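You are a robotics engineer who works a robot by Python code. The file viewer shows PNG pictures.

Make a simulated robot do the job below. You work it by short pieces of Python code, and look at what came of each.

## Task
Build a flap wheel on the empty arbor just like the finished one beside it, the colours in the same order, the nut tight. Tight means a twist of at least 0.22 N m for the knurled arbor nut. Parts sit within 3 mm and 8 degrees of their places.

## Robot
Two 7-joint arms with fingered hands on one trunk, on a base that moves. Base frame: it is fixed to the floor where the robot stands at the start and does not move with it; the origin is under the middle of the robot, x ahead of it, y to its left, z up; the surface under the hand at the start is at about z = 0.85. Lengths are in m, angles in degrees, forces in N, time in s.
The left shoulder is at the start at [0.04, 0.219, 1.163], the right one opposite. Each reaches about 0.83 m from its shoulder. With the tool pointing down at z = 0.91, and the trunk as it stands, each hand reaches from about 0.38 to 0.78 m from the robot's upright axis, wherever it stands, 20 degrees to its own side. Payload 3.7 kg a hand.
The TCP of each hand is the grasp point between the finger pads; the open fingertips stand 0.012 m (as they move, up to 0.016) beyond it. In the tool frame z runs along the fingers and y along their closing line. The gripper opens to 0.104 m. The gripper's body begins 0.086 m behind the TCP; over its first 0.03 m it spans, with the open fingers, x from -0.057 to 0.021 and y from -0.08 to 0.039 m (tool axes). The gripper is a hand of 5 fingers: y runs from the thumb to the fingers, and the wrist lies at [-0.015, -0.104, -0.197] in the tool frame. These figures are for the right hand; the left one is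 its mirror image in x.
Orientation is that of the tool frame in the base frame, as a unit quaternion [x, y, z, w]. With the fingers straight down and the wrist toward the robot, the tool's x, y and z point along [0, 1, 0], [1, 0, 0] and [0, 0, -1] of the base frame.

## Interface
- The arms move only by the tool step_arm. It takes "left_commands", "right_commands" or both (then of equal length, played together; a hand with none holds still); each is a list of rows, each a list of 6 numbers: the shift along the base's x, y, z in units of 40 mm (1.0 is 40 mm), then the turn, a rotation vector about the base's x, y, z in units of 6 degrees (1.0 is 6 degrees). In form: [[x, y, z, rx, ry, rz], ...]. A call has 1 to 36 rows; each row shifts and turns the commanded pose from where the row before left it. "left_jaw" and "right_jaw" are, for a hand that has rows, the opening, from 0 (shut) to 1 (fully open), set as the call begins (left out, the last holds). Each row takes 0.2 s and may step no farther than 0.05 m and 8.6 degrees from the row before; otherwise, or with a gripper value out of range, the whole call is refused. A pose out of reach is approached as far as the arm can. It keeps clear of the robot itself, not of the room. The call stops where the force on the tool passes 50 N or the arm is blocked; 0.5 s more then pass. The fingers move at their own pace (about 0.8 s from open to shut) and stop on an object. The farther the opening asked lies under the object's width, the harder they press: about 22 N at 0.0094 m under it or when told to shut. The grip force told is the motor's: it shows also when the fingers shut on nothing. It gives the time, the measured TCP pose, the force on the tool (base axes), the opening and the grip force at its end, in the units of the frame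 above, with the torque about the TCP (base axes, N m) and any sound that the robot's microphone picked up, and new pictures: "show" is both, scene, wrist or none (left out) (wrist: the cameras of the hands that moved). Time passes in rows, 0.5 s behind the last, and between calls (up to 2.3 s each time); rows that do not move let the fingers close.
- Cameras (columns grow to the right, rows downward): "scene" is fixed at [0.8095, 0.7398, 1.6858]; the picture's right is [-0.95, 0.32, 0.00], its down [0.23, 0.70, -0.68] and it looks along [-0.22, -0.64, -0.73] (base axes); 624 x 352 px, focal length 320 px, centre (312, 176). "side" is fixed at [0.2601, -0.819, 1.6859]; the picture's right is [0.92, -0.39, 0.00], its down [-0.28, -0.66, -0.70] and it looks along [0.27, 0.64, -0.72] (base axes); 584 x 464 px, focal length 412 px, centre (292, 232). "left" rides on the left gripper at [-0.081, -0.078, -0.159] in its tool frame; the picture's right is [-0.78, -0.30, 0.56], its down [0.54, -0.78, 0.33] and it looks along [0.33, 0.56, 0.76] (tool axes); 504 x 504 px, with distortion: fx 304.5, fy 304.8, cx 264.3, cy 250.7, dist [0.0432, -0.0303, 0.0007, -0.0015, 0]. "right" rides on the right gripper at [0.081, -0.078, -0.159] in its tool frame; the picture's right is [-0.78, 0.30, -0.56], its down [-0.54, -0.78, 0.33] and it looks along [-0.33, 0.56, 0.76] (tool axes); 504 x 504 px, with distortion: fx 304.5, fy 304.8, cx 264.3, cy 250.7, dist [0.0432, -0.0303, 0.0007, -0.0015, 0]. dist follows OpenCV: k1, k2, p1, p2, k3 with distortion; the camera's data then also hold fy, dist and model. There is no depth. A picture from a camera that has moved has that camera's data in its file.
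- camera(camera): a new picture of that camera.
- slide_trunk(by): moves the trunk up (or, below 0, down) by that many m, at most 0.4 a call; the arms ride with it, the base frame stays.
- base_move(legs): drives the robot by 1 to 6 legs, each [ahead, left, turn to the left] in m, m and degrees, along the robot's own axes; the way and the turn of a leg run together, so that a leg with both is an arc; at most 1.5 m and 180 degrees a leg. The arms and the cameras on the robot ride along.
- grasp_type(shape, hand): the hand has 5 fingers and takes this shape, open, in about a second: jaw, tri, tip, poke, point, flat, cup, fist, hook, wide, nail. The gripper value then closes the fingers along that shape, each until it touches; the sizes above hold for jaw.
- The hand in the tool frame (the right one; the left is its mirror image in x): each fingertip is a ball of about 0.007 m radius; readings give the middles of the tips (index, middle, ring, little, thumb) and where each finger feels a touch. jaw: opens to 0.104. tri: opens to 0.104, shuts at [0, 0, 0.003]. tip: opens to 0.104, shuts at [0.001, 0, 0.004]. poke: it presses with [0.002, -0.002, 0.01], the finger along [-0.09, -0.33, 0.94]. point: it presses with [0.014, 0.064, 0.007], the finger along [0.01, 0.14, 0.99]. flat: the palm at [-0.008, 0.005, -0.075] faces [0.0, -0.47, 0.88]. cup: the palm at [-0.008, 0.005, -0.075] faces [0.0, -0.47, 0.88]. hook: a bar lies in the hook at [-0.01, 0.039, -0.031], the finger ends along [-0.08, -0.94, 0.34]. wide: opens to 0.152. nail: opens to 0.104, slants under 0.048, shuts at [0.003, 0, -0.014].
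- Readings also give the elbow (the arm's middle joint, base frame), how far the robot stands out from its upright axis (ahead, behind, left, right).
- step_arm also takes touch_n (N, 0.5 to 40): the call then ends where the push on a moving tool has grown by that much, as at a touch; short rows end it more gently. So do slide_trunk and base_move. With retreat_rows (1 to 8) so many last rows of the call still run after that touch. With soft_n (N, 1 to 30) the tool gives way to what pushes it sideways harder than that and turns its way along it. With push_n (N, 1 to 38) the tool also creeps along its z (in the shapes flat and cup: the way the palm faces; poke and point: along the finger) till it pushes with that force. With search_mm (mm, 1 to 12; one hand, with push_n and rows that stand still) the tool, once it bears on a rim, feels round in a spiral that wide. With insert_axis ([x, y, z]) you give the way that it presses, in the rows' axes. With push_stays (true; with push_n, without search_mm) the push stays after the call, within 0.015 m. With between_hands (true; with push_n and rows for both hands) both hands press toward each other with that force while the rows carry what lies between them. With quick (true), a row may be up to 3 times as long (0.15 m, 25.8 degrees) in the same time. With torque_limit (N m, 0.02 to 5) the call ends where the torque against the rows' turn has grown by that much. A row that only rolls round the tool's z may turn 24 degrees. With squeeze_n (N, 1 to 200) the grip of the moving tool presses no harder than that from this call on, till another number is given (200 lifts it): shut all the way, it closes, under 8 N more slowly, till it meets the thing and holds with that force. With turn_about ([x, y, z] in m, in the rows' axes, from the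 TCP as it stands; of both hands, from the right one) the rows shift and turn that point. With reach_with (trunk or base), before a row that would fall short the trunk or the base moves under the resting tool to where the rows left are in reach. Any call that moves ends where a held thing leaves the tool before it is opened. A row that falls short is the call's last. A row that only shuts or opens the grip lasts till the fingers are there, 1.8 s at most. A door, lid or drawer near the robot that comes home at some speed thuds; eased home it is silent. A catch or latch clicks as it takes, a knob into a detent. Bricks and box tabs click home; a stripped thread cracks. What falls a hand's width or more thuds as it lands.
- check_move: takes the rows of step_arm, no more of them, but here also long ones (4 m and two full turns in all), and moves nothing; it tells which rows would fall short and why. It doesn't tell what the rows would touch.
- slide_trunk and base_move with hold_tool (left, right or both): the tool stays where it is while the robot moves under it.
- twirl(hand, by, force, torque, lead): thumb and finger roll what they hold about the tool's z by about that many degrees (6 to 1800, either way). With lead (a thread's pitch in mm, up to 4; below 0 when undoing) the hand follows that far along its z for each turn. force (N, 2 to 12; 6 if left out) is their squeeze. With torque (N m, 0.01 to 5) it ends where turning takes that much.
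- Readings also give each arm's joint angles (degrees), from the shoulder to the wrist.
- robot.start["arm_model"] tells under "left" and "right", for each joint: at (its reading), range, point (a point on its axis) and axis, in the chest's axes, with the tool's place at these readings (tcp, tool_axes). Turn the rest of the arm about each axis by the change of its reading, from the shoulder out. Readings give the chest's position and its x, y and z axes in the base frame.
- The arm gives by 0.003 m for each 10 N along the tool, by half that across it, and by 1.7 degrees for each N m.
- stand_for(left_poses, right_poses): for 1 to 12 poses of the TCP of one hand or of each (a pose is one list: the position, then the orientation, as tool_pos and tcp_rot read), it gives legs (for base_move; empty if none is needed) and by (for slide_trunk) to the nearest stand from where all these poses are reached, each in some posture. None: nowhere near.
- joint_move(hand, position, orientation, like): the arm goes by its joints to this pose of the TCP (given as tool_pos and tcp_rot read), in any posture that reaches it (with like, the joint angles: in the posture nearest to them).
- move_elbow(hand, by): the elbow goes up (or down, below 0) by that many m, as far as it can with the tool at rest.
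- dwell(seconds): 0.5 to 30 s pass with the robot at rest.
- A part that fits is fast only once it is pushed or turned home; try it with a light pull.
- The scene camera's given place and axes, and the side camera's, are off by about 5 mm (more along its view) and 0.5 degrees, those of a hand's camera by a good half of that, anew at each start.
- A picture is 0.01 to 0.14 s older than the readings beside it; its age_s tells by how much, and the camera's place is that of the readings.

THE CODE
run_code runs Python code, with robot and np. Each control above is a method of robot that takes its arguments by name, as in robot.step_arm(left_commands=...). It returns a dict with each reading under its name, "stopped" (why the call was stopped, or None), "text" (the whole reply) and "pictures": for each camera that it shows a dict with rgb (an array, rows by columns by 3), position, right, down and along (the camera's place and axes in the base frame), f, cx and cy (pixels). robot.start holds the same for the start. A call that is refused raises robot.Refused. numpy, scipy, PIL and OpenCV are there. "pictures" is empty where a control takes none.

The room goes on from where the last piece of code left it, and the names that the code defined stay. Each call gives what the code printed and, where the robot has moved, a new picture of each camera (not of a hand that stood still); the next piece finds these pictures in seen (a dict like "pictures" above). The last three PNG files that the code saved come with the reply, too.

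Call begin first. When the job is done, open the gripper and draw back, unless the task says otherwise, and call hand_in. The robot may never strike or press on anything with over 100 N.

Request:
begin()

```text
The code runs in /workdir/runs/start0.
t: 0.0
left_tool_pos: [0.4873, 0.0724, 1.2268]
left_tcp_rot: [0.707, 0.707, -0.001, 0.0]
left_force: [0.3, -0.4, 0.9]
left_moment: [0.02, -0.02, 0.02]
left_width: 0.1036
left_finger_force: 0.0
left_shape: jaw
left_fingertips: [[-0.007, 0.0583, 0.0035], [0.011, 0.0595, 0.0043], [0.0272, 0.0604, 0.0002], [0.0426, 0.0575, -0.0186], [-0.0008, -0.0585, 0.0021]]
left_joint angles: [129.8, 27.3, -93.1, 93.0, 92.4, -88.1, 65.7]
left_elbow: [0.263, 0.347, 1.3486]
right_tool_pos: [0.383, -0.3086, 1.1504]
right_tcp_rot: [0.707, 0.707, 0.001, 0.0]
right_force: [0.0, -0.6, 0.2]
right_moment: [0.0, 0.0, 0.04]
right_width: 0.1039
right_finger_force: 0.0
right_shape: jaw
right_fingertips: [[0.0065, 0.0582, 0.0027], [-0.0109, 0.0588, 0.0033], [-0.0282, 0.0591, 0.0], [-0.0427, 0.0568, -0.0192], [-0.0001, -0.0592, 0.0019]]
right_joint angles: [-1.0, 112.1, 30.2, 124.9, -81.1, 72.3, -133.9]
right_elbow: [0.0595, -0.508, 1.2849]
trunk travel left (down, up): [-0.4, 0.071]
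robot x, y, heading: [0.0005, -0.0007, -0.0]
stands out: [0.563, 0.344, 0.409, 0.588]
chest position: [0.0017, -0.0007, 1.1618]
chest axes: [[1.0, 0.0, -0.0013], [0.0, 1.0, 0.0011], [0.0013, -0.0011, 1.0]]
at 0 s; pictures: scene, right, left, side
```

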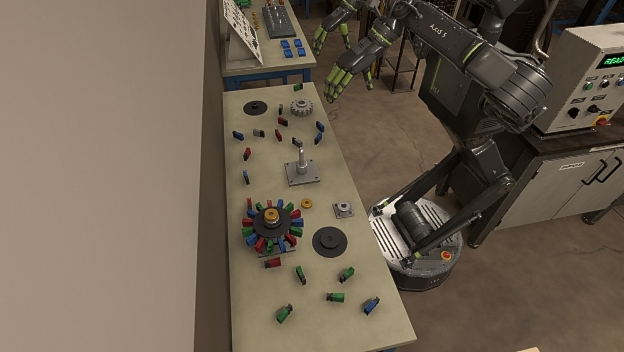

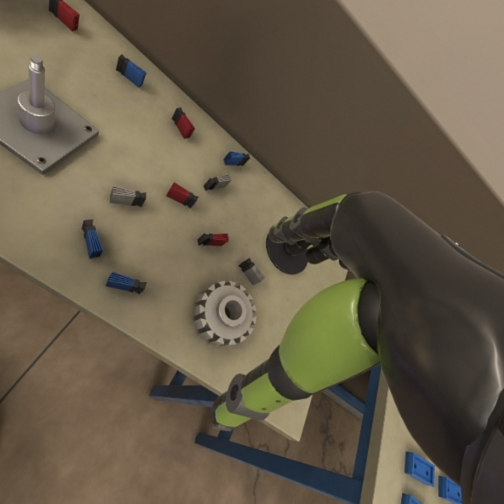

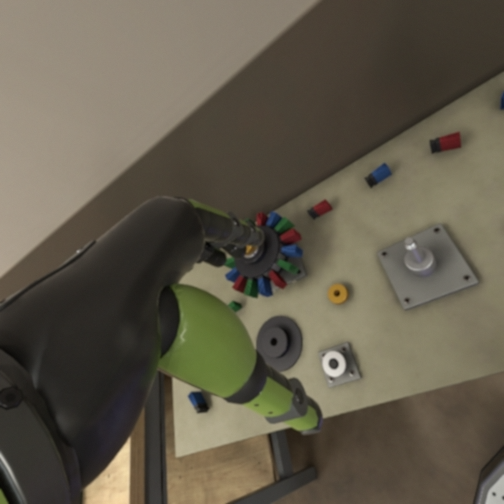

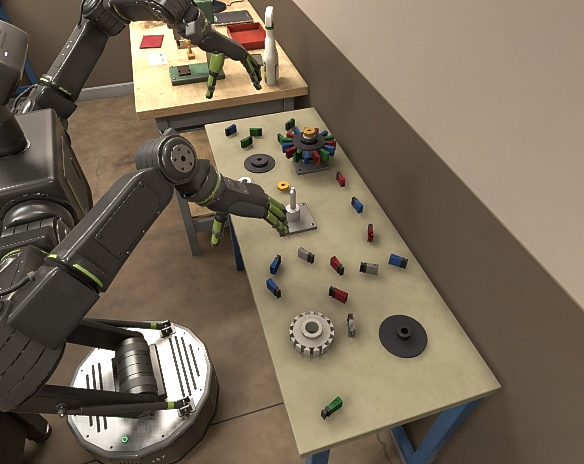

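```python
from PIL import Image
import cv2, json
print(robot.start.keys())
P=robot.start['pictures']
for k,v in P.items():
    print(k,{a:(b if a!='rgb' else b.shape) for a,b in v.items()})
def crop(img,x0,y0,x1,y1,s,name):
    im=Image.fromarray(img).crop((x0,y0,x1,y1)).resize((int((x1-x0)*s),int((y1-y0)*s)),Image.LANCZOS)
    im.save(name)
crop(P['scene']['rgb'],210,70,430,352,4,'a.png')
crop(P['side']['rgb'],190,100,510,464,3,'b.png')
print(robot.start['arm_model'])
```

```text
dict_keys(['stopped', 'text', 't', 'left_tool_pos', 'left_tcp_rot', 'left_force', 'left_moment', 'left_width', 'left_finger_force', 'left_shape', 'left_fingertips', 'left_joint angles', 'left_elbow', 'right_tool_pos', 'right_tcp_rot', 'right_force', 'right_moment', 'right_width', 'right_finger_force', 'right_shape', 'right_fingertips', 'right_joint angles', 'right_elbow', 'trunk travel left (down, up)', 'robot x, y, heading', 'stands out', 'chest position', 'chest axes', 'pictures', 'arm_model'])
scene {'position': array([0.8095, 0.7398, 1.6858]), 'right': array([-0.948 ,  0.3182,  0.    ]), 'down': array([ 0.2336,  0.6959, -0.6791]), 'along': array([-0.2161, -0.6438, -0.7341]), 'f': 319.6, 'cx': 312.0, 'cy': 176.0, 'age_s': 0.042, 'rgb': (352, 624, 3)}
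right {'position': array([ 0.3073, -0.2269,  1.3085]), 'right': array([ 0.2945, -0.7779,  0.555 ]), 'down': array([-0.7778, -0.5326, -0.3337]), 'along': array([ 0.5552, -0.3334, -0.7619]), 'f': 304.5, 'cx': 264.3, 'cy': 250.7, 'fy': 304.8, 'dist': array([ 0.0432, -0.0303,  0.0007, -0.0015,  0.    ]), 'model': 'radial', 'age_s': 0.043, 'rgb': (504, 504, 3)}
left {'position': array([ 0.4091, -0.0086,  1.386 ]), 'right': array([-0.295 , -0.7769, -0.5562]), 'down': array([-0.779 ,  0.5327, -0.3309]), 'along': array([ 0.5533,  0.3356, -0.7623]), 'f': 304.5, 'cx': 264.3, 'cy': 250.7, 'fy': 304.8, 'dist': array([ 0.0432, -0.0303,  0.0007, -0.0015,  0.    ]), 'model': 'radial', 'age_s': 0.017, 'rgb': (504, 504, 3)}
side {'position': array([ 0.2601, -0.819 ,  1.6859]), 'right': array([ 0.9187, -0.3949,  0.    ]), 'down': array([-0.2835, -0.6595, -0.6962]), 'along': array([ 0.2749,  0.6396, -0.7179]), 'f': 411.9, 'cx': 292.0, 'cy': 232.0, 'age_s': 0.02, 'rgb': (464, 584, 3)}
{'left': {'at': [129.84, 27.28, -93.09, 93.0, 92.4, -88.06, 65.72], 'range': [[-66.0, 170.0], [-23.0, 147.0], [-147.0, 147.0], [2.0, 144.0], [-164.0, 164.0], [-115.0, 115.0], [-172.0, 172.0]], 'point': [[0.0385, 0.1519, 0.0005], [0.0385, 0.2205, 0.0004], [0.1034, 0.2641, 0.0546], [0.2624, 0.3483, 0.1862], [0.3092, 0.2713, 0.2187], [0.3788, 0.0901, 0.2631], [0.412, 0.09, 0.2193]], 'axis': [[0.0, -1.0, 0.0011], [-0.6416, 0.0009, 0.767], [-0.6817, -0.459, -0.5697], [0.6217, 0.0471, -0.7819], [-0.3494, 0.91, -0.223], [-0.7264, -0.4135, -0.549], [-0.6033, 0.0009, 0.7975]], 'slides': [False, False, False, False, False, False, False], 'tcp': [0.4836, 0.0748, 0.0661], 'tool_axes': [[-0.0015, 1.0, -0.0023], [1.0, 0.0015, 0.0019], [0.0019, -0.0023, -1.0]]}, 'right': {'at': [-1.0, 112.11, 30.24, 124.86, -81.05, 72.26, -133.91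], 'range': [[-66.0, 170.0], [-23.0, 147.0], [-147.0, 147.0], [2.0, 144.0], [-164.0, 164.0], [-115.0, 115.0], [-172.0, 172.0]], 'point': [[0.0385, -0.1493, 0.0008], [0.0385, -0.2178, 0.0009], [0.0391, -0.3059, 0.0368], [0.0578, -0.5078, 0.1296], [0.1346, -0.4566, 0.1556], [0.2762, -0.3202, 0.1866], [0.3094, -0.3202, 0.1427]], 'axis': [[0.0, -1.0, 0.0011], [-0.9999, 0.0, 0.0161], [0.0061, -0.9261, 0.3773], [-0.4907, 0.326, 0.808], [0.7115, 0.6852, 0.1556], [-0.5731, 0.6941, -0.4356], [0.604, -0.0015, -0.797]], 'slides': [False, False, False, False, False, False, False], 'tcp': [0.3812, -0.3055, -0.0104], 'tool_axes': [[0.0015, 1.0, -0.0008], [1.0, -0.0015, 0.0027], [0.0027, -0.0008, -1.0]]}}
at 0 s; pictures: a.png, b.png
```

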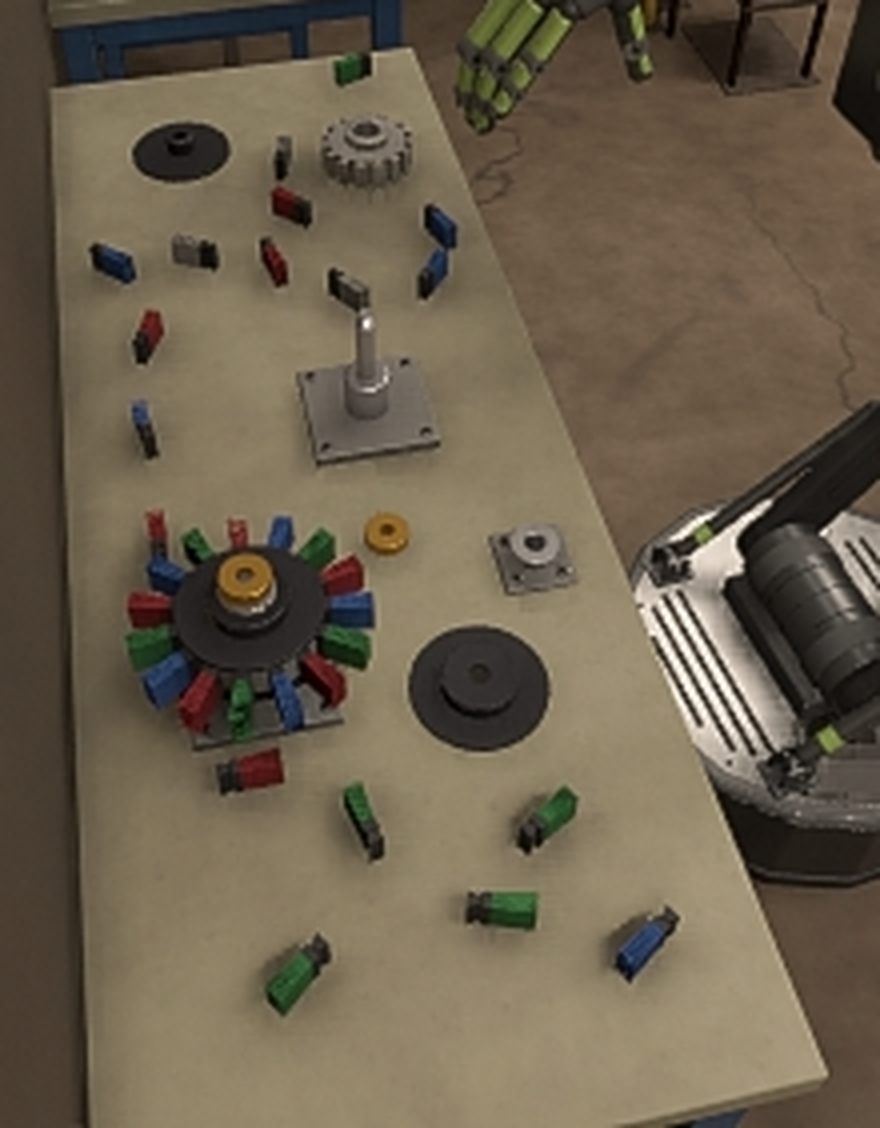

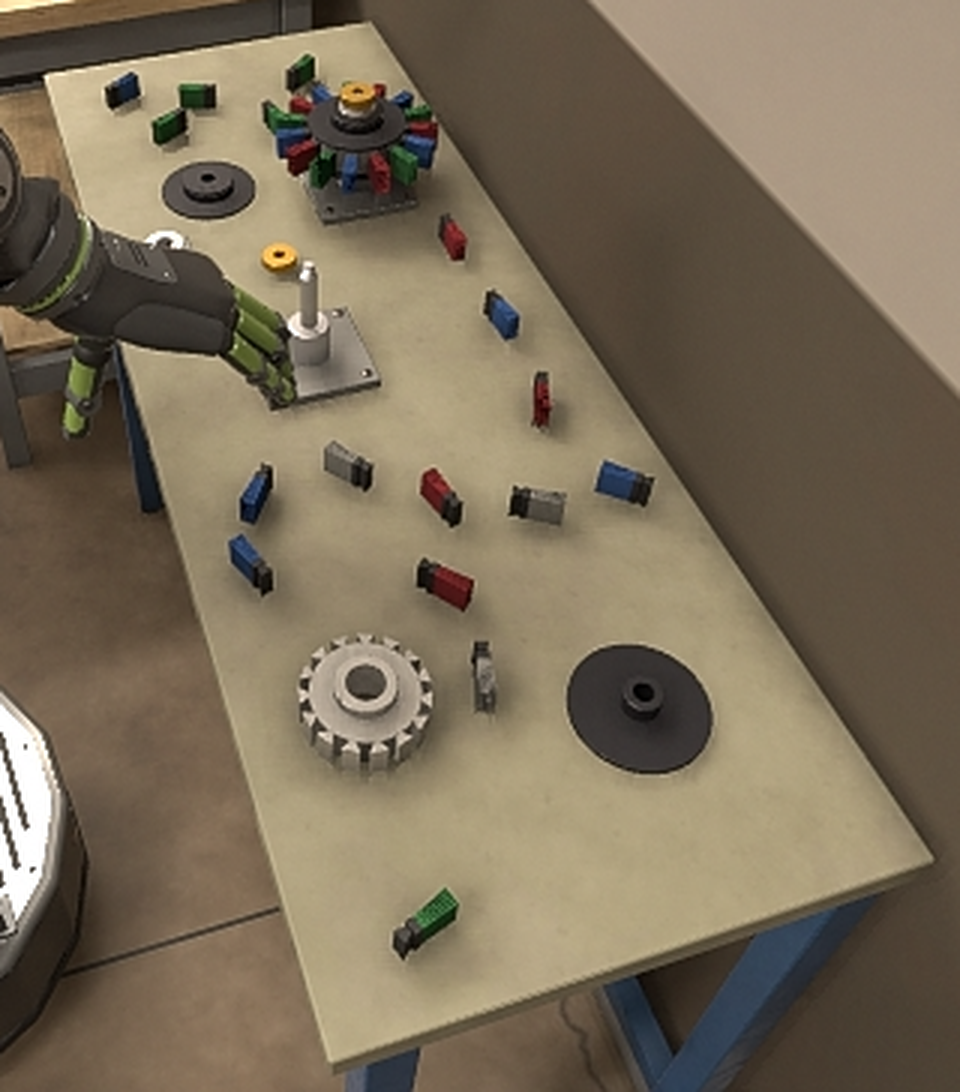

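```python
from scipy.spatial.transform import Rotation as Rot
import numpy as np, pickle, time
np.set_printoptions(precision=4,suppress=True)
S=dict(robot.start)
def upd(r):
    for k,v in r.items():
        if k not in('pictures','text'): S[k]=v
    return r
def camR(c):
    R=np.array([c['right'],c['down'],c['along']],float).T
    u,_,vt=np.linalg.svd(R); return u@vt
def Kof(c): return np.array([[c['f'],0,c['cx']],[0,c.get('fy',c['f']),c['cy']],[0,0,1.]])
def ray(c,u,v):
    d=c.get('dist',np.zeros(5))
    p=cv2.undistortPoints(np.array([[[u,v]]],float),Kof(c),np.array(d,float))[0,0]
    w=camR(c)@np.array([p[0],p[1],1.]); return np.array(c['position'],float),w/np.linalg.norm(w)
def onz(c,u,v,z):
    o,w=ray(c,u,v); return o+w*(z-o[2])/w[2]
def proj(c,X):
    X=np.atleast_2d(np.array(X,float)); Xc=(X-np.array(c['position']))@camR(c)
    d=np.array(c.get('dist',np.zeros(5)),float)
    p,_=cv2.projectPoints(Xc,np.zeros(3),np.zeros(3),Kof(c),d); return p[:,0,:]
def tri(obs):
    A=np.zeros((3,3));b=np.zeros(3);rs=[]
    for c,u,v in obs:
        o,w=ray(c,u,v);M=np.eye(3)-np.outer(w,w);A+=M;b+=M@o;rs.append((o,w,M))
    X=np.linalg.solve(A,b); return X,[round(float(np.linalg.norm(M@(X-o)))*1000,2) for o,w,M in rs]
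sc,sd=P['scene'],P['side']
def A(x,y): return (sc,210+x/4,70+y/4)
def B(x,y): return (sd,190+x/3,100+y/3)
for n,a,b in [('arbor top',(366,315),(308,266)),('nut',(386,529),(279,254)),('model nut',(245,574),(357,91)),('hub',(367,130),(366,682)),('discA',(181,135),(643,692)),('discB',(480,673),(208,177)),('spacer',(535,541),(168,240)),('corner',(52,90),(932,858)),('corner2',(413,48),(331,1060)),('corner3',(827,1077),(44,74))]:
    print(n,tri([A(*a),B(*b)]))
```

```text
arbor top (array([ 0.5967, -0.0244,  0.9642]), [6.38, 6.38])
nut (array([0.6263, 0.1192, 0.8608]), [5.82, 5.82])
model nut (array([0.7549, 0.2089, 0.9722]), [5.3, 5.3])
hub (array([ 0.4844, -0.3909,  0.8855]), [7.19, 7.19])
discA (array([ 0.6744, -0.4724,  0.8693]), [7.61, 7.61])
discB (array([0.6031, 0.2727, 0.864 ]), [6.35, 6.35])
spacer (array([0.5219, 0.1765, 0.8713]), [8.13, 8.13])
corner (array([ 0.7964, -0.6513,  0.8443]), [8.32, 8.32])
corner2 (array([ 0.3614, -0.6019,  0.8417]), [8.32, 8.32])
corner3 (array([0.4974, 0.5944, 0.8418]), [6.06, 6.06])
at 0 s; pictures: none, as the robot has not moved
```

```python
R0=np.array([[0,1,0],[1,0,0],[0,0,-1.]])
def Rz(a): return Rot.from_euler('z',a,degrees=True).as_matrix()
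def Rx(a): return Rot.from_euler('x',a,degrees=True).as_matrix()
def Ry(a): return Rot.from_euler('y',a,degrees=True).as_matrix()
def Rd(yaw): return Rz(yaw)@R0
def pose(h): return np.array(S[h+'_tool_pos'],float),Rot.from_quat(S[h+'_tcp_rot']).as_matrix()
def yawof(R): return np.degrees(np.arctan2(R[1,1],R[0,1]))
def mkrows(p0,Ra,p1,Rb,step=0.04,ang=7.5,nmin=1):
    d=np.array(p1)-p0; rv=Rot.from_matrix(Rb@Ra.T).as_rotvec(degrees=True)
    n=int(max(nmin,np.ceil(np.linalg.norm(d)/step),np.ceil(np.linalg.norm(rv)/ang)))
    return [list(d/n/0.04)+list(rv/n/6)]*n
def brief(h,r=None):
    p,R=pose(h)
    tilt=np.degrees(np.arccos(np.clip(-R[2,2],-1,1)))
    print(h,'t',S['t'],'p',p,'yaw %.1f tilt %.1f'%(yawof(R),tilt),'F',S[h+'_force'],'M',S[h+'_moment'],'w',S[h+'_width'],'gf',S[h+'_finger_force'],'stop',S.get('stopped'))
def step(h,rows,jaw=None,**kw):
    a={h+'_commands':[[float(x) for x in r] for r in rows]}
    if jaw is not None: a[h+'_jaw']=float(jaw)
    r=robot.step_arm(**a,**kw); upd(r); return r
def goto(h,p,R=None,jaw=None,stp=0.04,ang=7.5,nmin=1,quiet=False,**kw):
    p0,Ra=pose(h)
    if R is None: R=Ra
    rows=mkrows(p0,Ra,p,R,stp,ang,nmin)
    for i in range(0,len(rows),36):
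        r=step(h,rows[i:i+36],jaw,**kw)
        if r['stopped']: break
    if not quiet or r['stopped']: brief(h)
    return r
def check(h,way):
    p0,Ra=pose(h);rows=[]
    for p,R in way:
        d=np.array(p)-p0; rv=Rot.from_matrix(R@Ra.T).as_rotvec(degrees=True)
        rows.append([float(x) for x in list(d/0.04)+list(rv/6)]);p0,Ra=np.array(p,float),R
    return robot.check_move(**{h+'_commands':rows})
IM=[]
def snap(h,tag=''):
    r=robot.camera(camera=h); c=dict(r['pictures'][h]); upd(r)
    c['hand']=h;c['tag']=tag
    if h in('left','right'): c['tp'],c['tR']=pose(h)
    IM.append(c); return c
r=check('left',[((0.66,0.30,1.08),Rd(0))]);print(r['text'])
c=snap('left');print(S['t'],c['position'],c['tp'])
r=robot.camera(camera='right');print(r['text'])
```

```text
every row is in reach
left fingertips at the last pose, as now bent (base frame): [[0.716, 0.295, 1.078], [0.717, 0.312, 1.077], [0.718, 0.329, 1.081], [0.715, 0.344, 1.1], [0.599, 0.301, 1.079]]
0.0 [ 0.4091 -0.0086  1.386 ] [0.4873 0.0724 1.2268]
taken
at 0 s; pictures: scene, side
```

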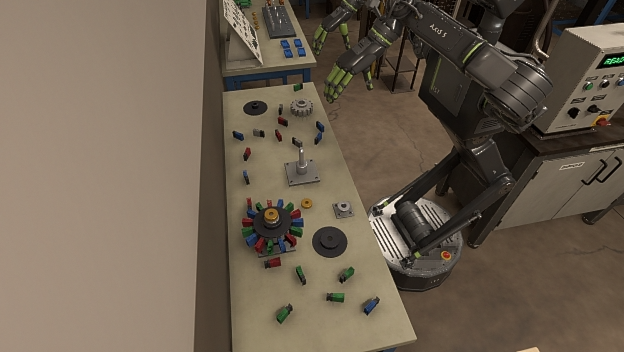

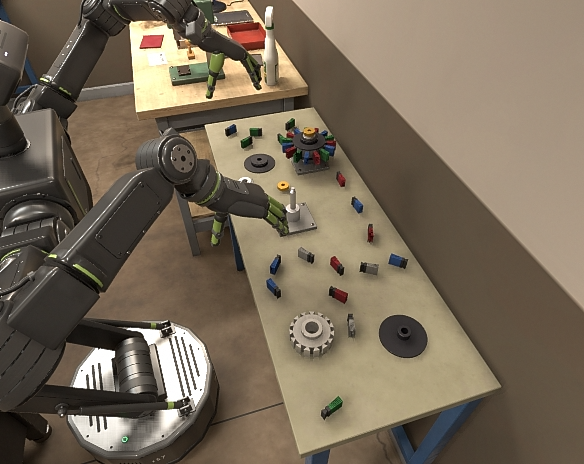

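```python
goto('left',(0.66,0.30,1.06),Rd(0))
c=snap('left','model1');print(S['left_joint angles'],S['left_elbow'])
crop(c['rgb'],0,0,504,504,2,'a.png')
```

```text
left t 3.0 p [0.6588 0.3015 1.0623] yaw 0.0 tilt 0.2 F [0.7, 0.0, -0.6] M [-0.03, 0.0, 0.01] w 0.1038 gf 0.0 stop None
[105.5, 42.3, -98.9, 67.2, 83.5, -62.5, 27.8] [0.2788, 0.4189, 1.2272]
at 3 s; pictures: scene, left, side, a.png
```

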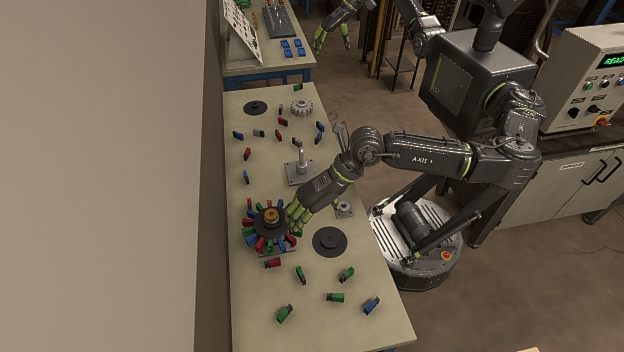

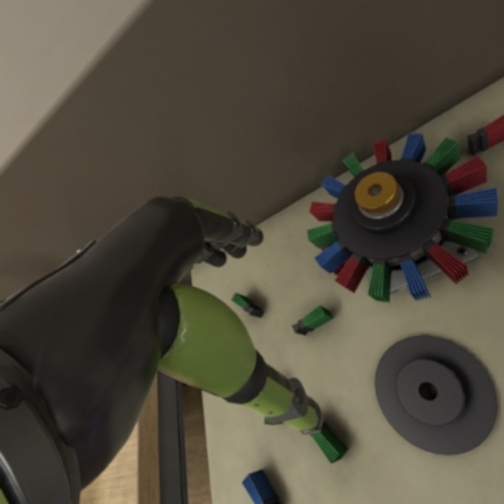

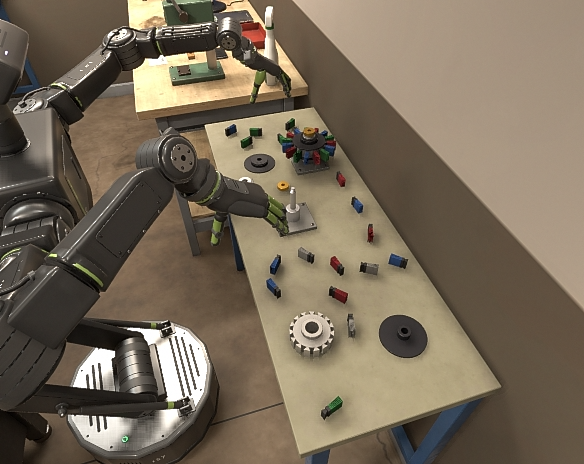

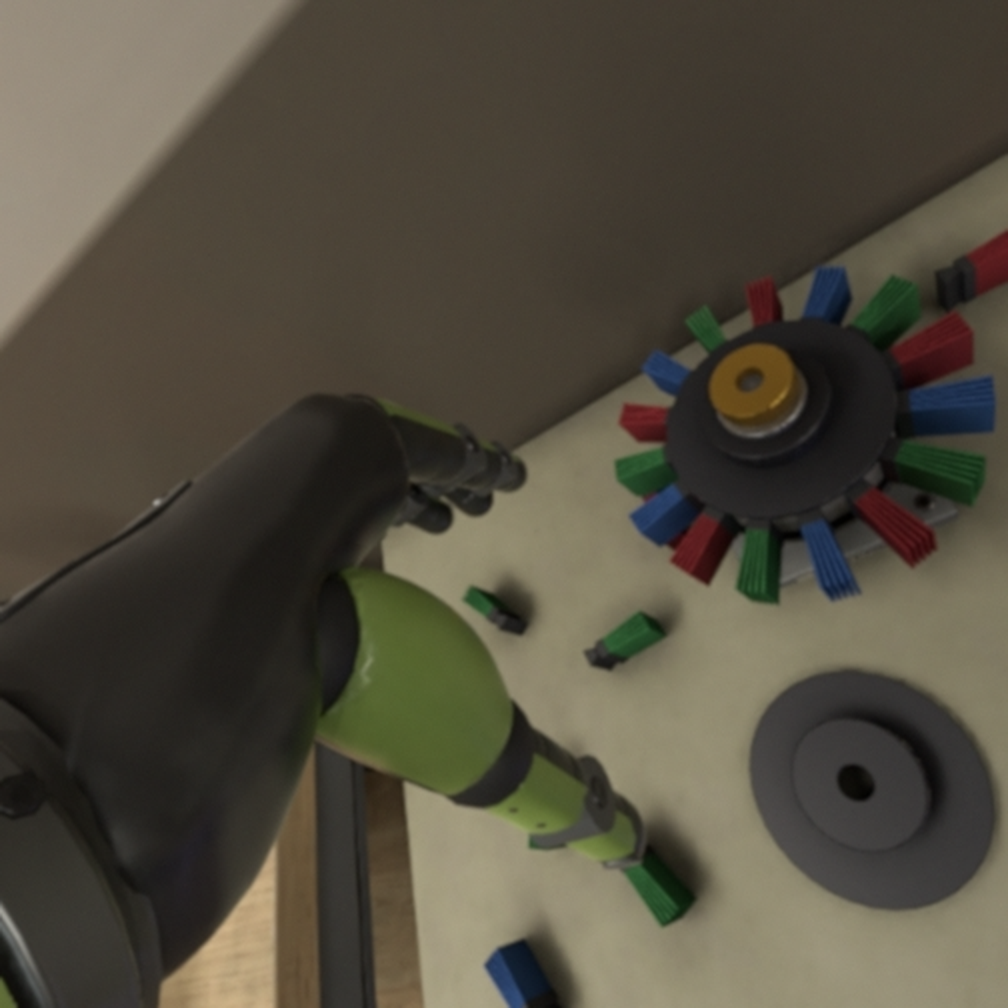

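```python
goto('left',(0.55,0.25,0.97),Rd(0))
c=snap('left','small1');print(S['left_joint angles'],S['left_elbow'])
crop(c['rgb'],200,100,504,450,3,'a.png')
goto('left',(0.50,0.25,0.95),Ry(-20)@Rd(0))
c=snap('left','small2');print(S['left_joint angles'],S['left_elbow'])
crop(c['rgb'],200,150,504,504,3,'b.png')
```

```text
left t 4.2 p [0.549  0.2493 0.9693] yaw 0.3 tilt 0.4 F [-0.3, -0.4, 0.3] M [0.03, 0.03, 0.03] w 0.1038 gf 0.0 stop None
[102.8, 54.9, -106.6, 104.6, 63.8, -59.8, 59.2] [0.2362, 0.4673, 1.2036]
left t 5.3 p [0.5008 0.2503 0.9486] yaw -0.1 tilt 19.9 F [-0.2, -0.5, 0.4] M [0.03, 0.01, -0.01] w 0.1038 gf 0.1 stop None
[92.8, 67.6, -107.4, 127.8, 23.0, -59.0, 84.4] [0.1774, 0.5056, 1.1653]
at 5 s; pictures: scene, left, side, a.png, b.png
```

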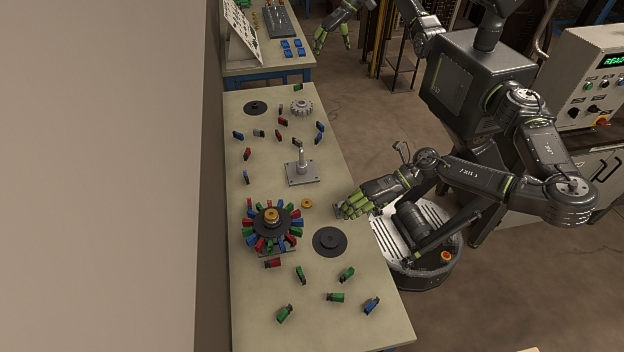

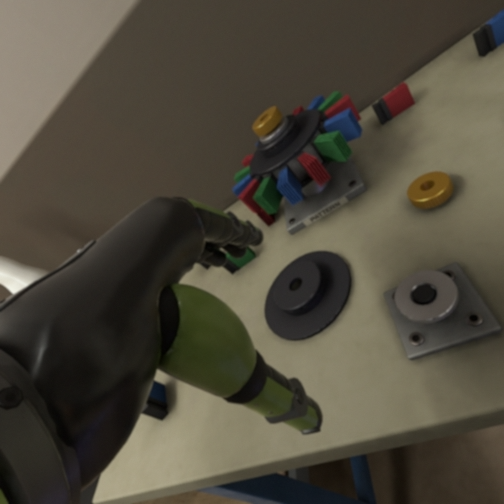

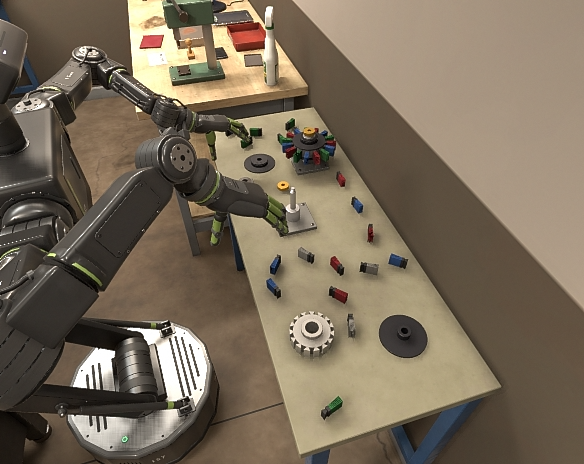

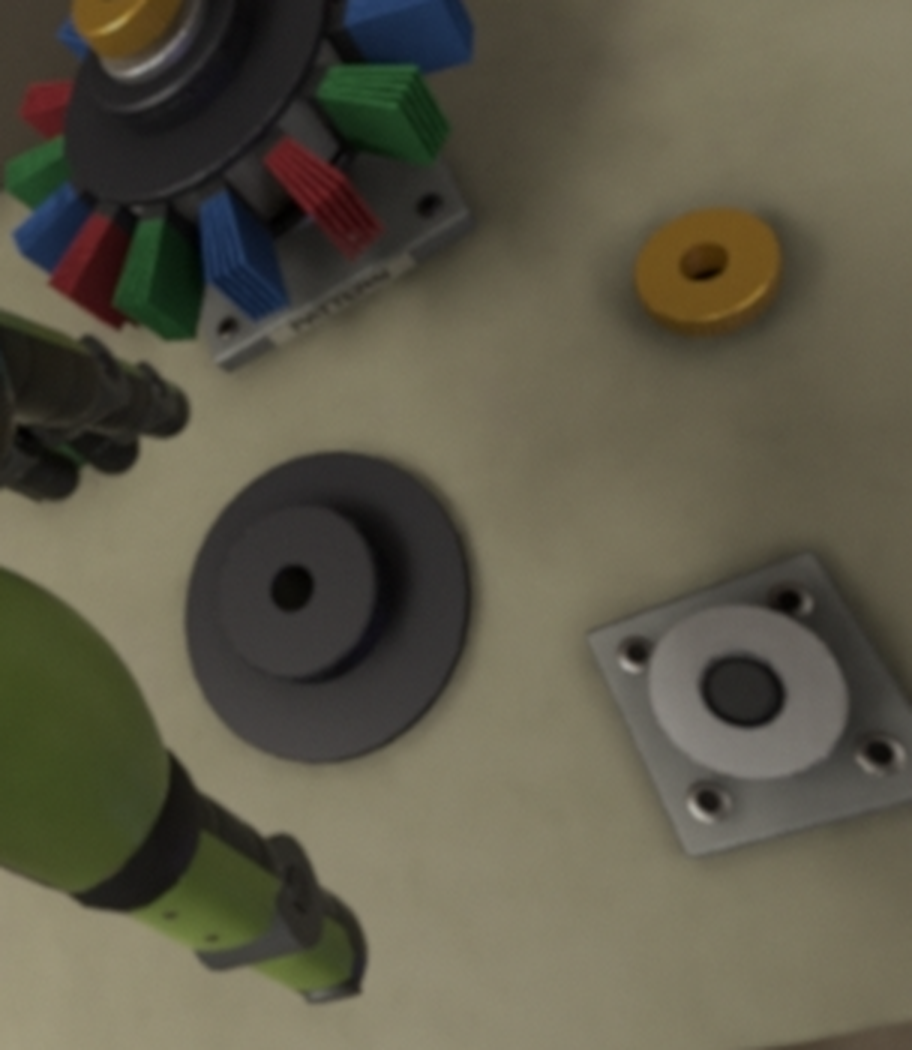

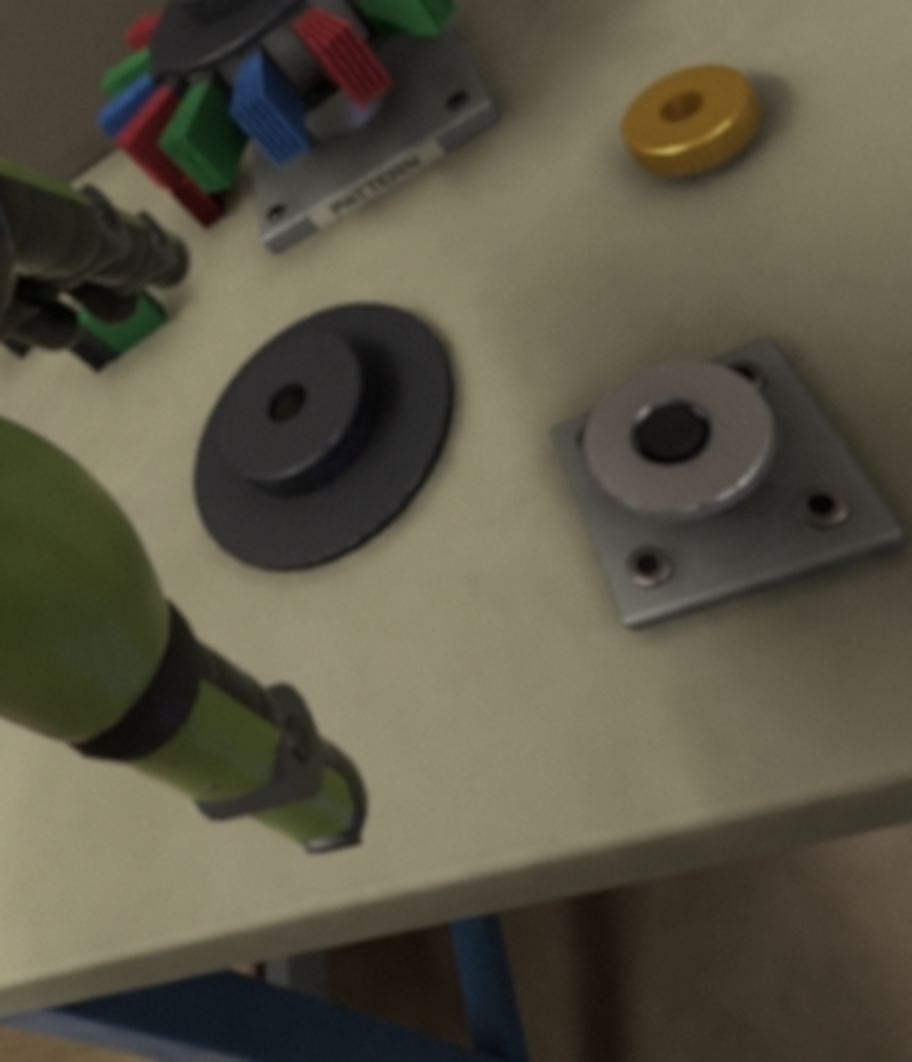

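```python
Rv=Rz(-15)@Ry(-52)@Rd(0)
print(check('left',[((0.58,0.30,0.99),Ry(-30)@Rd(0)),((0.60,0.31,0.945),Rv)])['text'])
```

```text
every row is in reach
left fingertips at the last pose, as now bent (base frame): [[0.635, 0.294, 0.99], [0.641, 0.31, 0.99], [0.643, 0.327, 0.994], [0.631, 0.346, 1.003], [0.566, 0.319, 0.898]]
at 5 s; pictures: scene, side
```

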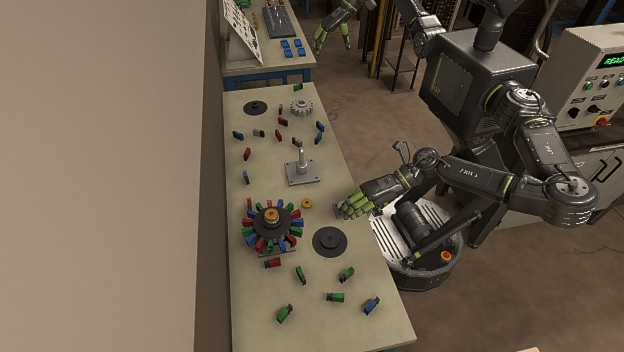

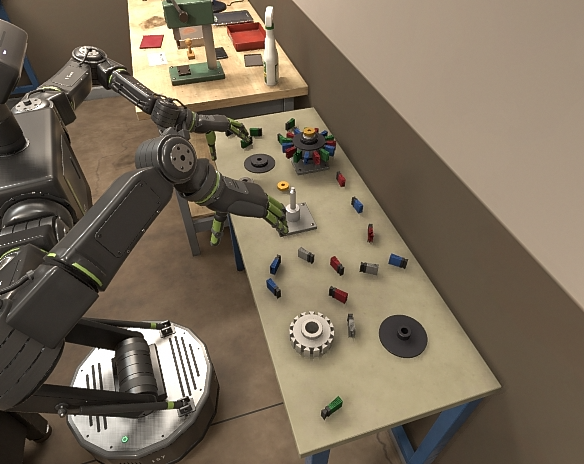

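```python
goto('left',(0.58,0.30,0.99),Ry(-30)@Rd(0))
c=snap('left','mid')
goto('left',(0.60,0.31,0.945),Rv)
c=snap('left','low1');print(S['left_joint angles'],S['left_elbow'],c['position'])
crop(c['rgb'],250,150,504,420,4,'a.png')
```

```text
left t 6.5 p [0.5802 0.3003 0.9914] yaw -0.1 tilt 30.2 F [-0.8, -0.1, -0.4] M [0.01, 0.01, -0.02] w 0.1038 gf 0.0 stop None
left t 8.0 p [0.5996 0.3092 0.9446] yaw -15.1 tilt 51.7 F [-0.4, 0.3, -0.4] M [0.0, -0.01, -0.02] w 0.1038 gf 0.1 stop None
[57.5, 69.2, -83.8, 98.8, -65.0, -26.4, 142.9] [0.1514, 0.5087, 1.1002] [0.4112 0.2779 0.9807]
at 8 s; pictures: scene, left, side, a.png
```

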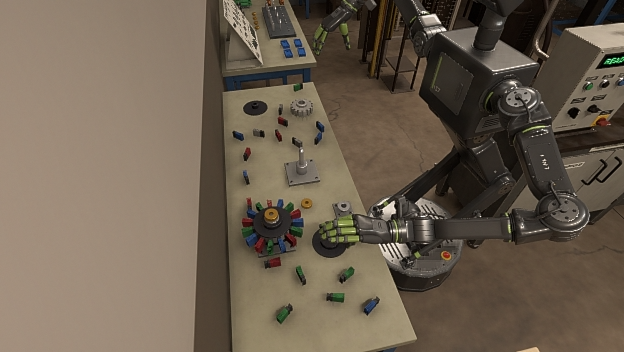

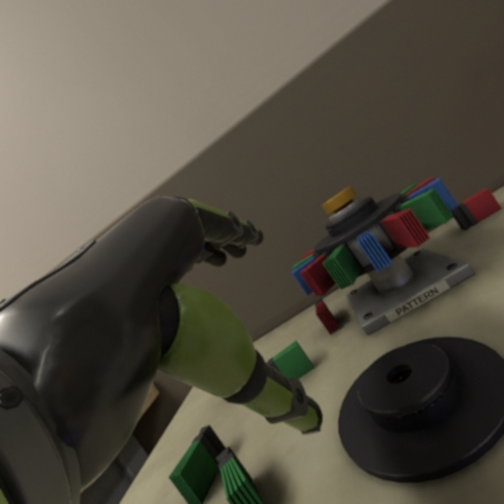

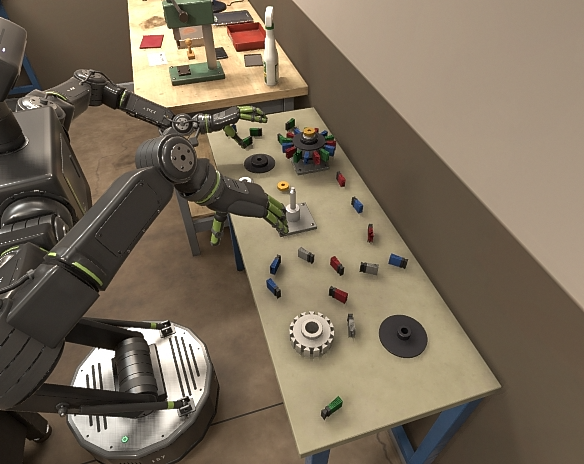

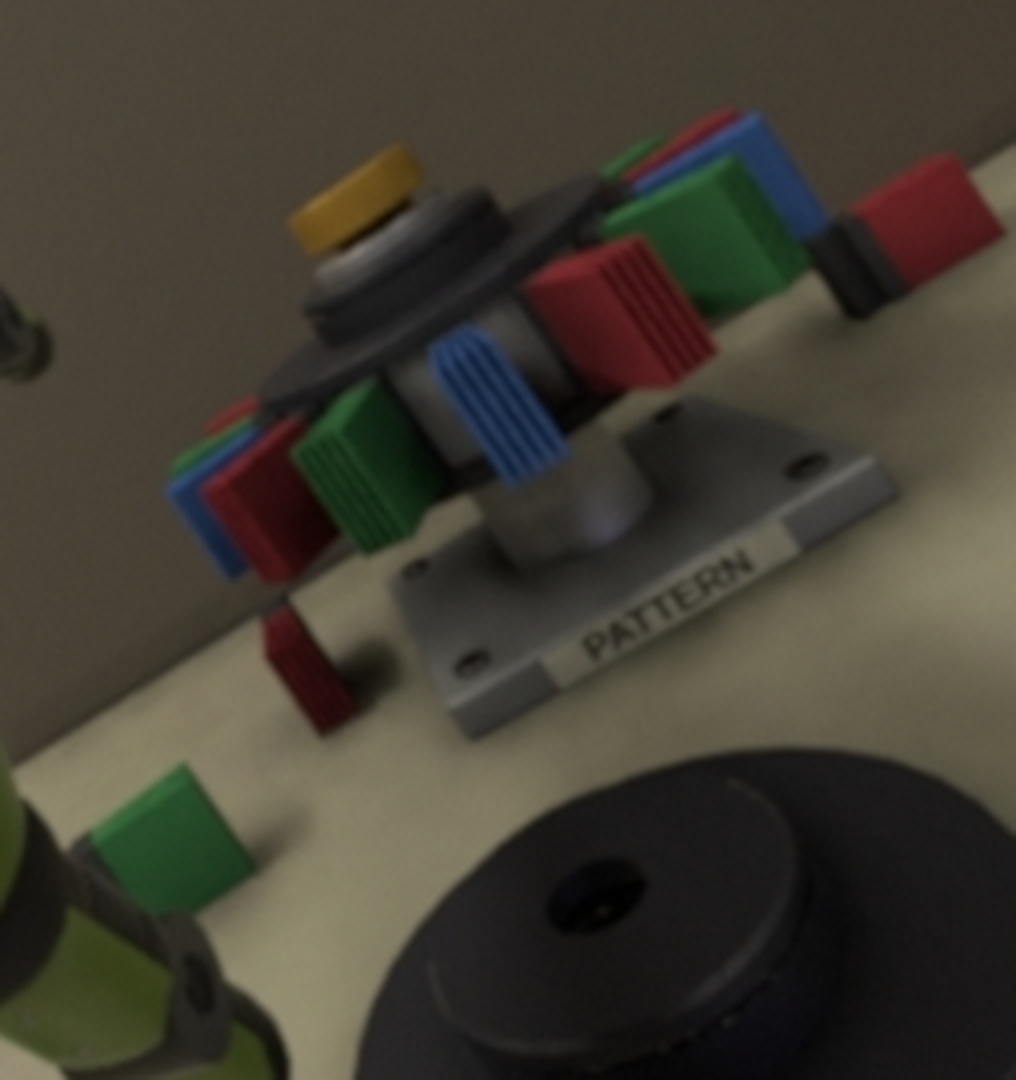

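```python
goto('left',(0.55,0.32,1.05),Rd(0))
c=snap('left','l5')
print(check('right',[((0.52,-0.45,1.0),Rd(0))])['text'])
goto('right',(0.52,-0.45,1.0),Rd(0))
c=snap('right','hub1');print(S['right_joint angles'],S['right_elbow'],c['position'])
crop(c['rgb'],0,0,504,504,2,'a.png')
```

```text
left t 10.0 p [0.5501 0.32   1.051 ] yaw 0.2 tilt 0.3 F [-0.2, -0.6, 0.5] M [-0.02, 0.02, 0.0] w 0.1038 gf 0.1 stop None
every row is in reach
right fingertips at the last pose, as now bent (base frame): [[0.577, -0.444, 0.998], [0.578, -0.461, 0.997], [0.578, -0.478, 1.001], [0.576, -0.493, 1.02], [0.46, -0.45, 0.999]]
right t 12.5 p [ 0.5196 -0.4479  1.0022] yaw -0.0 tilt 0.1 F [-1.1, 0.3, -0.5] M [-0.03, 0.01, -0.01] w 0.1038 gf 0.1 stop None
[-35.3, 112.7, 24.5, 93.3, -83.5, 40.8, -160.9] [0.1297, -0.5129, 1.265] [ 0.4423 -0.3687  1.159 ]
at 13 s; pictures: scene, right, left, side, a.png
```

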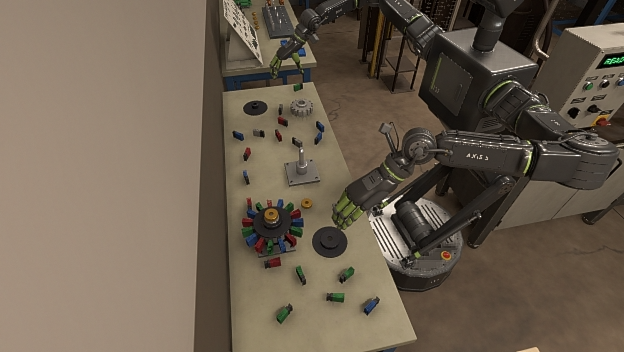

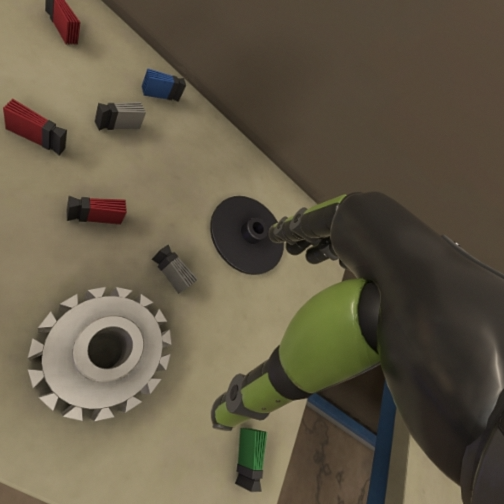

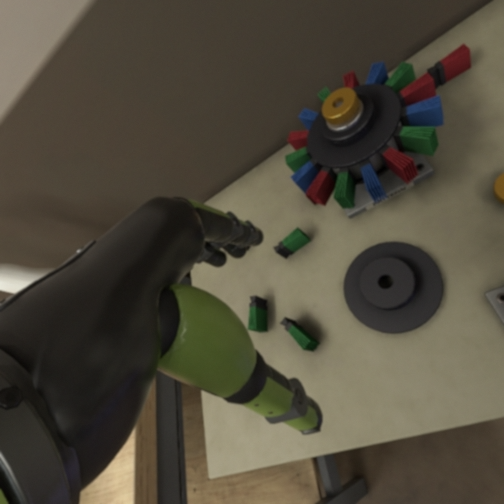

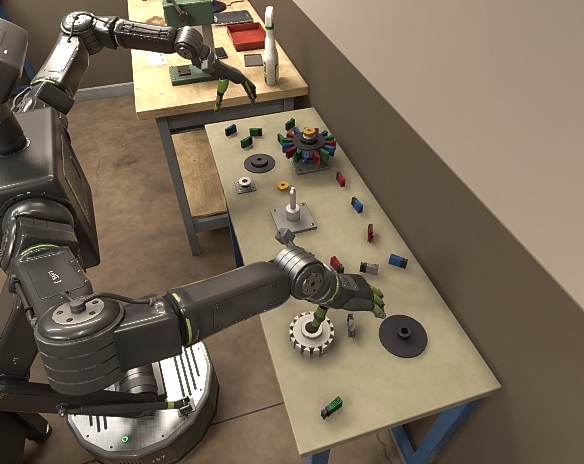

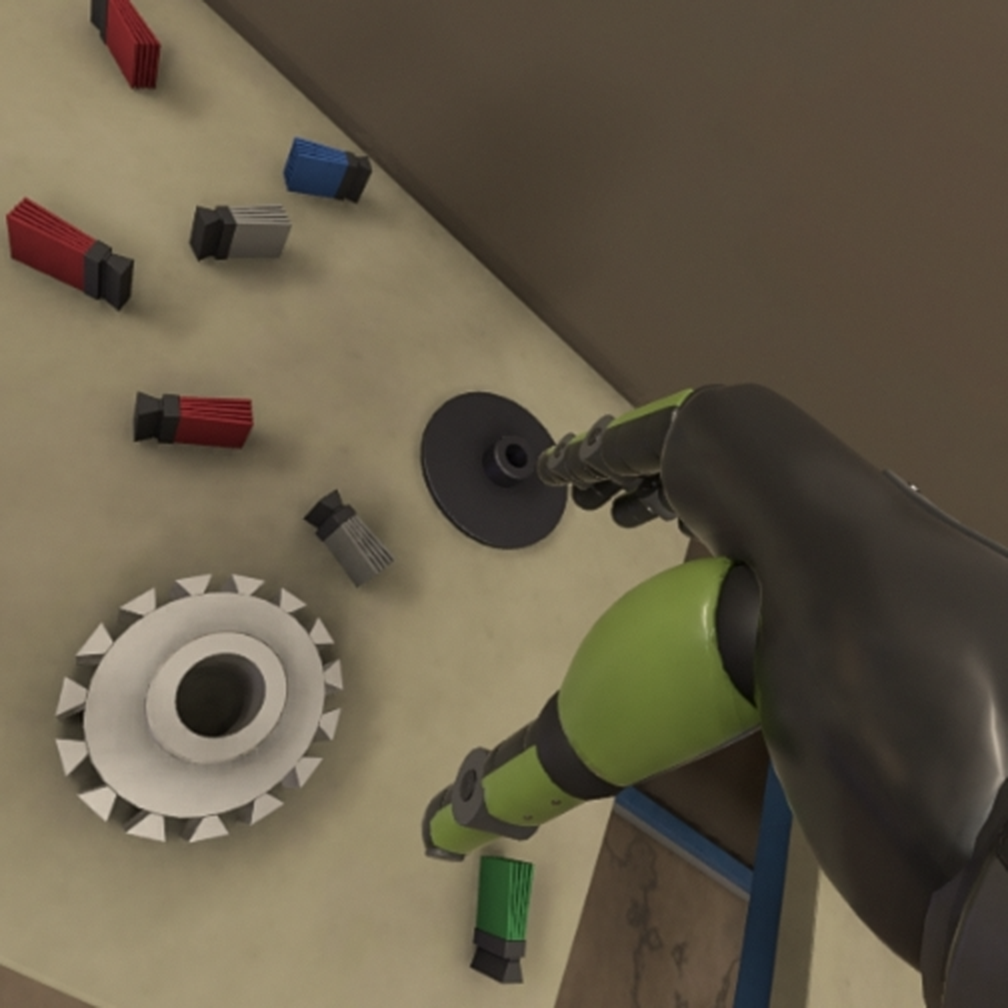

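```python
views=[((0.47,-0.43,0.96),Rd(0)),((0.52,-0.38,0.98),Rd(35)),((0.56,-0.33,0.98),Rd(70)),((0.58,-0.30,1.0),Rd(100)),((0.56,-0.25,0.98),Rd(45)),((0.56,-0.28,0.97),Rd(0)),((0.52,-0.28,1.0),Rd(-25))]
print(check('right',views)['text'])
```

```text
right hand would fall short: row 2, 3, 4, 5, 6 (row 2: joint 7 at its end (1 is at the shoulder); short by 0.043 m and 21.0 degrees; another posture of the arm reaches the last pose; with reach_with the robot looks for a place from which the rows are in reach)
right fingertips at the last pose, as now bent (base frame): [[0.574, -0.301, 0.995], [0.568, -0.317, 0.994], [0.561, -0.332, 0.999], [0.553, -0.345, 1.018], [0.466, -0.257, 0.996]]
at 13 s; pictures: scene, side
```

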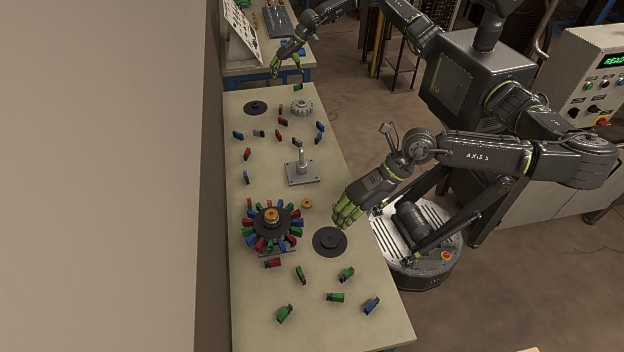

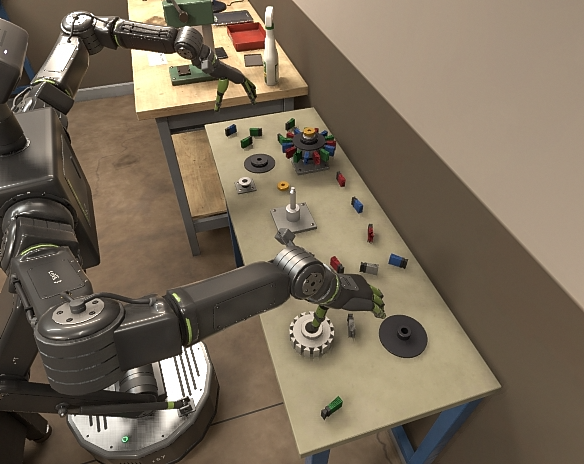

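```python
from scipy.optimize import least_squares
AM=robot.start['arm_model']
def fk(h,q,chest=None,allp=False):
    m=AM[h]; Rr=np.eye(3);t=np.zeros(3);pts=[]
    for i in range(7):
        a=np.array(m['axis'][i]);a/=np.linalg.norm(a);p=np.array(m['point'][i])
        pts.append(Rr@p+t)
        Ri=Rot.from_rotvec(a*np.radians(q[i]-m['at'][i])).as_matrix()
        t=t+Rr@(p-Ri@p);Rr=Rr@Ri
    P_=Rr@np.array(m['tcp'])+t;R_=Rr@np.array(m['tool_axes']).T
    cp=np.array(S['chest position']) if chest is None else chest; cR=np.array(S['chest axes']).T
    if allp: return cR@P_+cp,cR@R_,[cR@x+cp for x in pts]
    return cR@P_+cp,cR@R_
for h in('left','right'):
    print(fk(h,S[h+'_joint angles']),pose(h))
print(S['chest position'],S['trunk travel left (down, up)'])
def ik(h,p,R,q0,w=0.002,chest=None):
    lo,hi=np.array(AM[h]['range']).T
    q0=np.clip(q0,lo+3,hi-3)
    def f(q):
        P_,R_=fk(h,q,chest)
        return np.r_[(P_-p)*1000,Rot.from_matrix(R_@R.T).as_rotvec()*200,w*(q-q0)]
    s=least_squares(f,q0,bounds=(lo+2,hi-2));return s.x,np.linalg.norm(s.fun[:6])
q=np.array([-35.3,112.7,24.5,93.3,96.5,-40.8,19.1])
for p,R in views:
    q,e=ik('right',np.array(p),R,q);print(q.round(),round(e,2))
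```

```text
(array([0.5492, 0.3208, 1.0494]), array([[-0.0023,  1.    ,  0.0044],
       [ 1.    ,  0.0023,  0.0027],
       [ 0.0027,  0.0044, -1.    ]])) (array([0.5502, 0.32  , 1.0509]), array([[-0.0028,  1.    ,  0.0056],
       [ 1.    ,  0.0028,  0.0057],
       [ 0.0056,  0.0057, -1.    ]]))
(array([ 0.5189, -0.4493,  1.0017]), array([[ 0.0015,  1.    ,  0.0009],
       [ 1.    , -0.0015,  0.001 ],
       [ 0.001 ,  0.0009, -1.    ]])) (array([ 0.5196, -0.4479,  1.0022]), array([[-0.    ,  1.    ,  0.0014],
       [ 1.    , -0.    ,  0.0014],
       [ 0.0014,  0.0014, -1.    ]]))
[0.0022, -0.0012, 1.1641] [-0.406, 0.066]
[-30. 101.  21. 107.  79. -45.  30.] 0.0
[-55. 113.  46.  89. 120. -45. -29.] 0.0
[-64. 134.  40.  63. 159. -62. -81.] 0.0
[ -64.  145.   39.   54.  162.  -77. -103.] 29.76
[-50. 143.  24.  87. 162. -29. -50.] 0.0
[-46. 143.  22. 100.  82. -27.  64.] 0.0
[-39. 145.  25. 111.  77. -48.  96.] 0.0
at 13 s; pictures: none, as the robot has not moved
```

```python
def quat(R): return [float(x) for x in Rot.from_matrix(R).as_quat()]
def jmove(h,p,R,like=None):
    kw={} if like is None else {'like':[float(x) for x in like]}
    r=robot.joint_move(hand=h,position=[float(x) for x in p],orientation=quat(R),**kw);upd(r);brief(h);print(S[h+'_joint angles']);return r
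goto('right',(0.50,-0.42,1.10),Rd(0))
q,e=ik('right',np.array((0.50,-0.42,1.10)),Rd(0),np.array([-35.3,100,40,93.3,96.5,-40.8,19.1]));print(q,e)
r=jmove('right',(0.50,-0.42,1.10),Rd(0),q)
print(check('right',views)['text'])
```

```text
right t 13.7 p [ 0.5004 -0.4215  1.0989] yaw 0.0 tilt 0.1 F [0.3, -0.1, -0.1] M [-0.02, -0.01, -0.06] w 0.1038 gf 0.1 stop None
[-29.349  110.4297  38.6812  96.6229  95.554  -60.4245  21.9367] 2.7923078754511694e-05
right t 18.2 p [ 0.4998 -0.4196  1.0998] yaw -0.0 tilt 0.3 F [0.1, 0.0, 0.1] M [-0.04, 0.01, -0.03] w 0.1038 gf 0.0 stop None
[-27.7, 111.0, 36.1, 97.1, 96.0, -59.4, 22.1]
right hand would fall short: row 4, 5 (row 4: joint 1, 5 at its end (1 is at the shoulder); short by 0.029 m and 21.0 degrees; another posture of the arm reaches the last pose; with reach_with the robot looks for a place from which the rows are in reach)
right fingertips at the last pose, as now bent (base frame): [[0.575, -0.299, 0.997], [0.569, -0.315, 0.996], [0.562, -0.331, 1.0], [0.554, -0.343, 1.019], [0.467, -0.255, 0.998]]
at 18 s; pictures: scene, right, side
```

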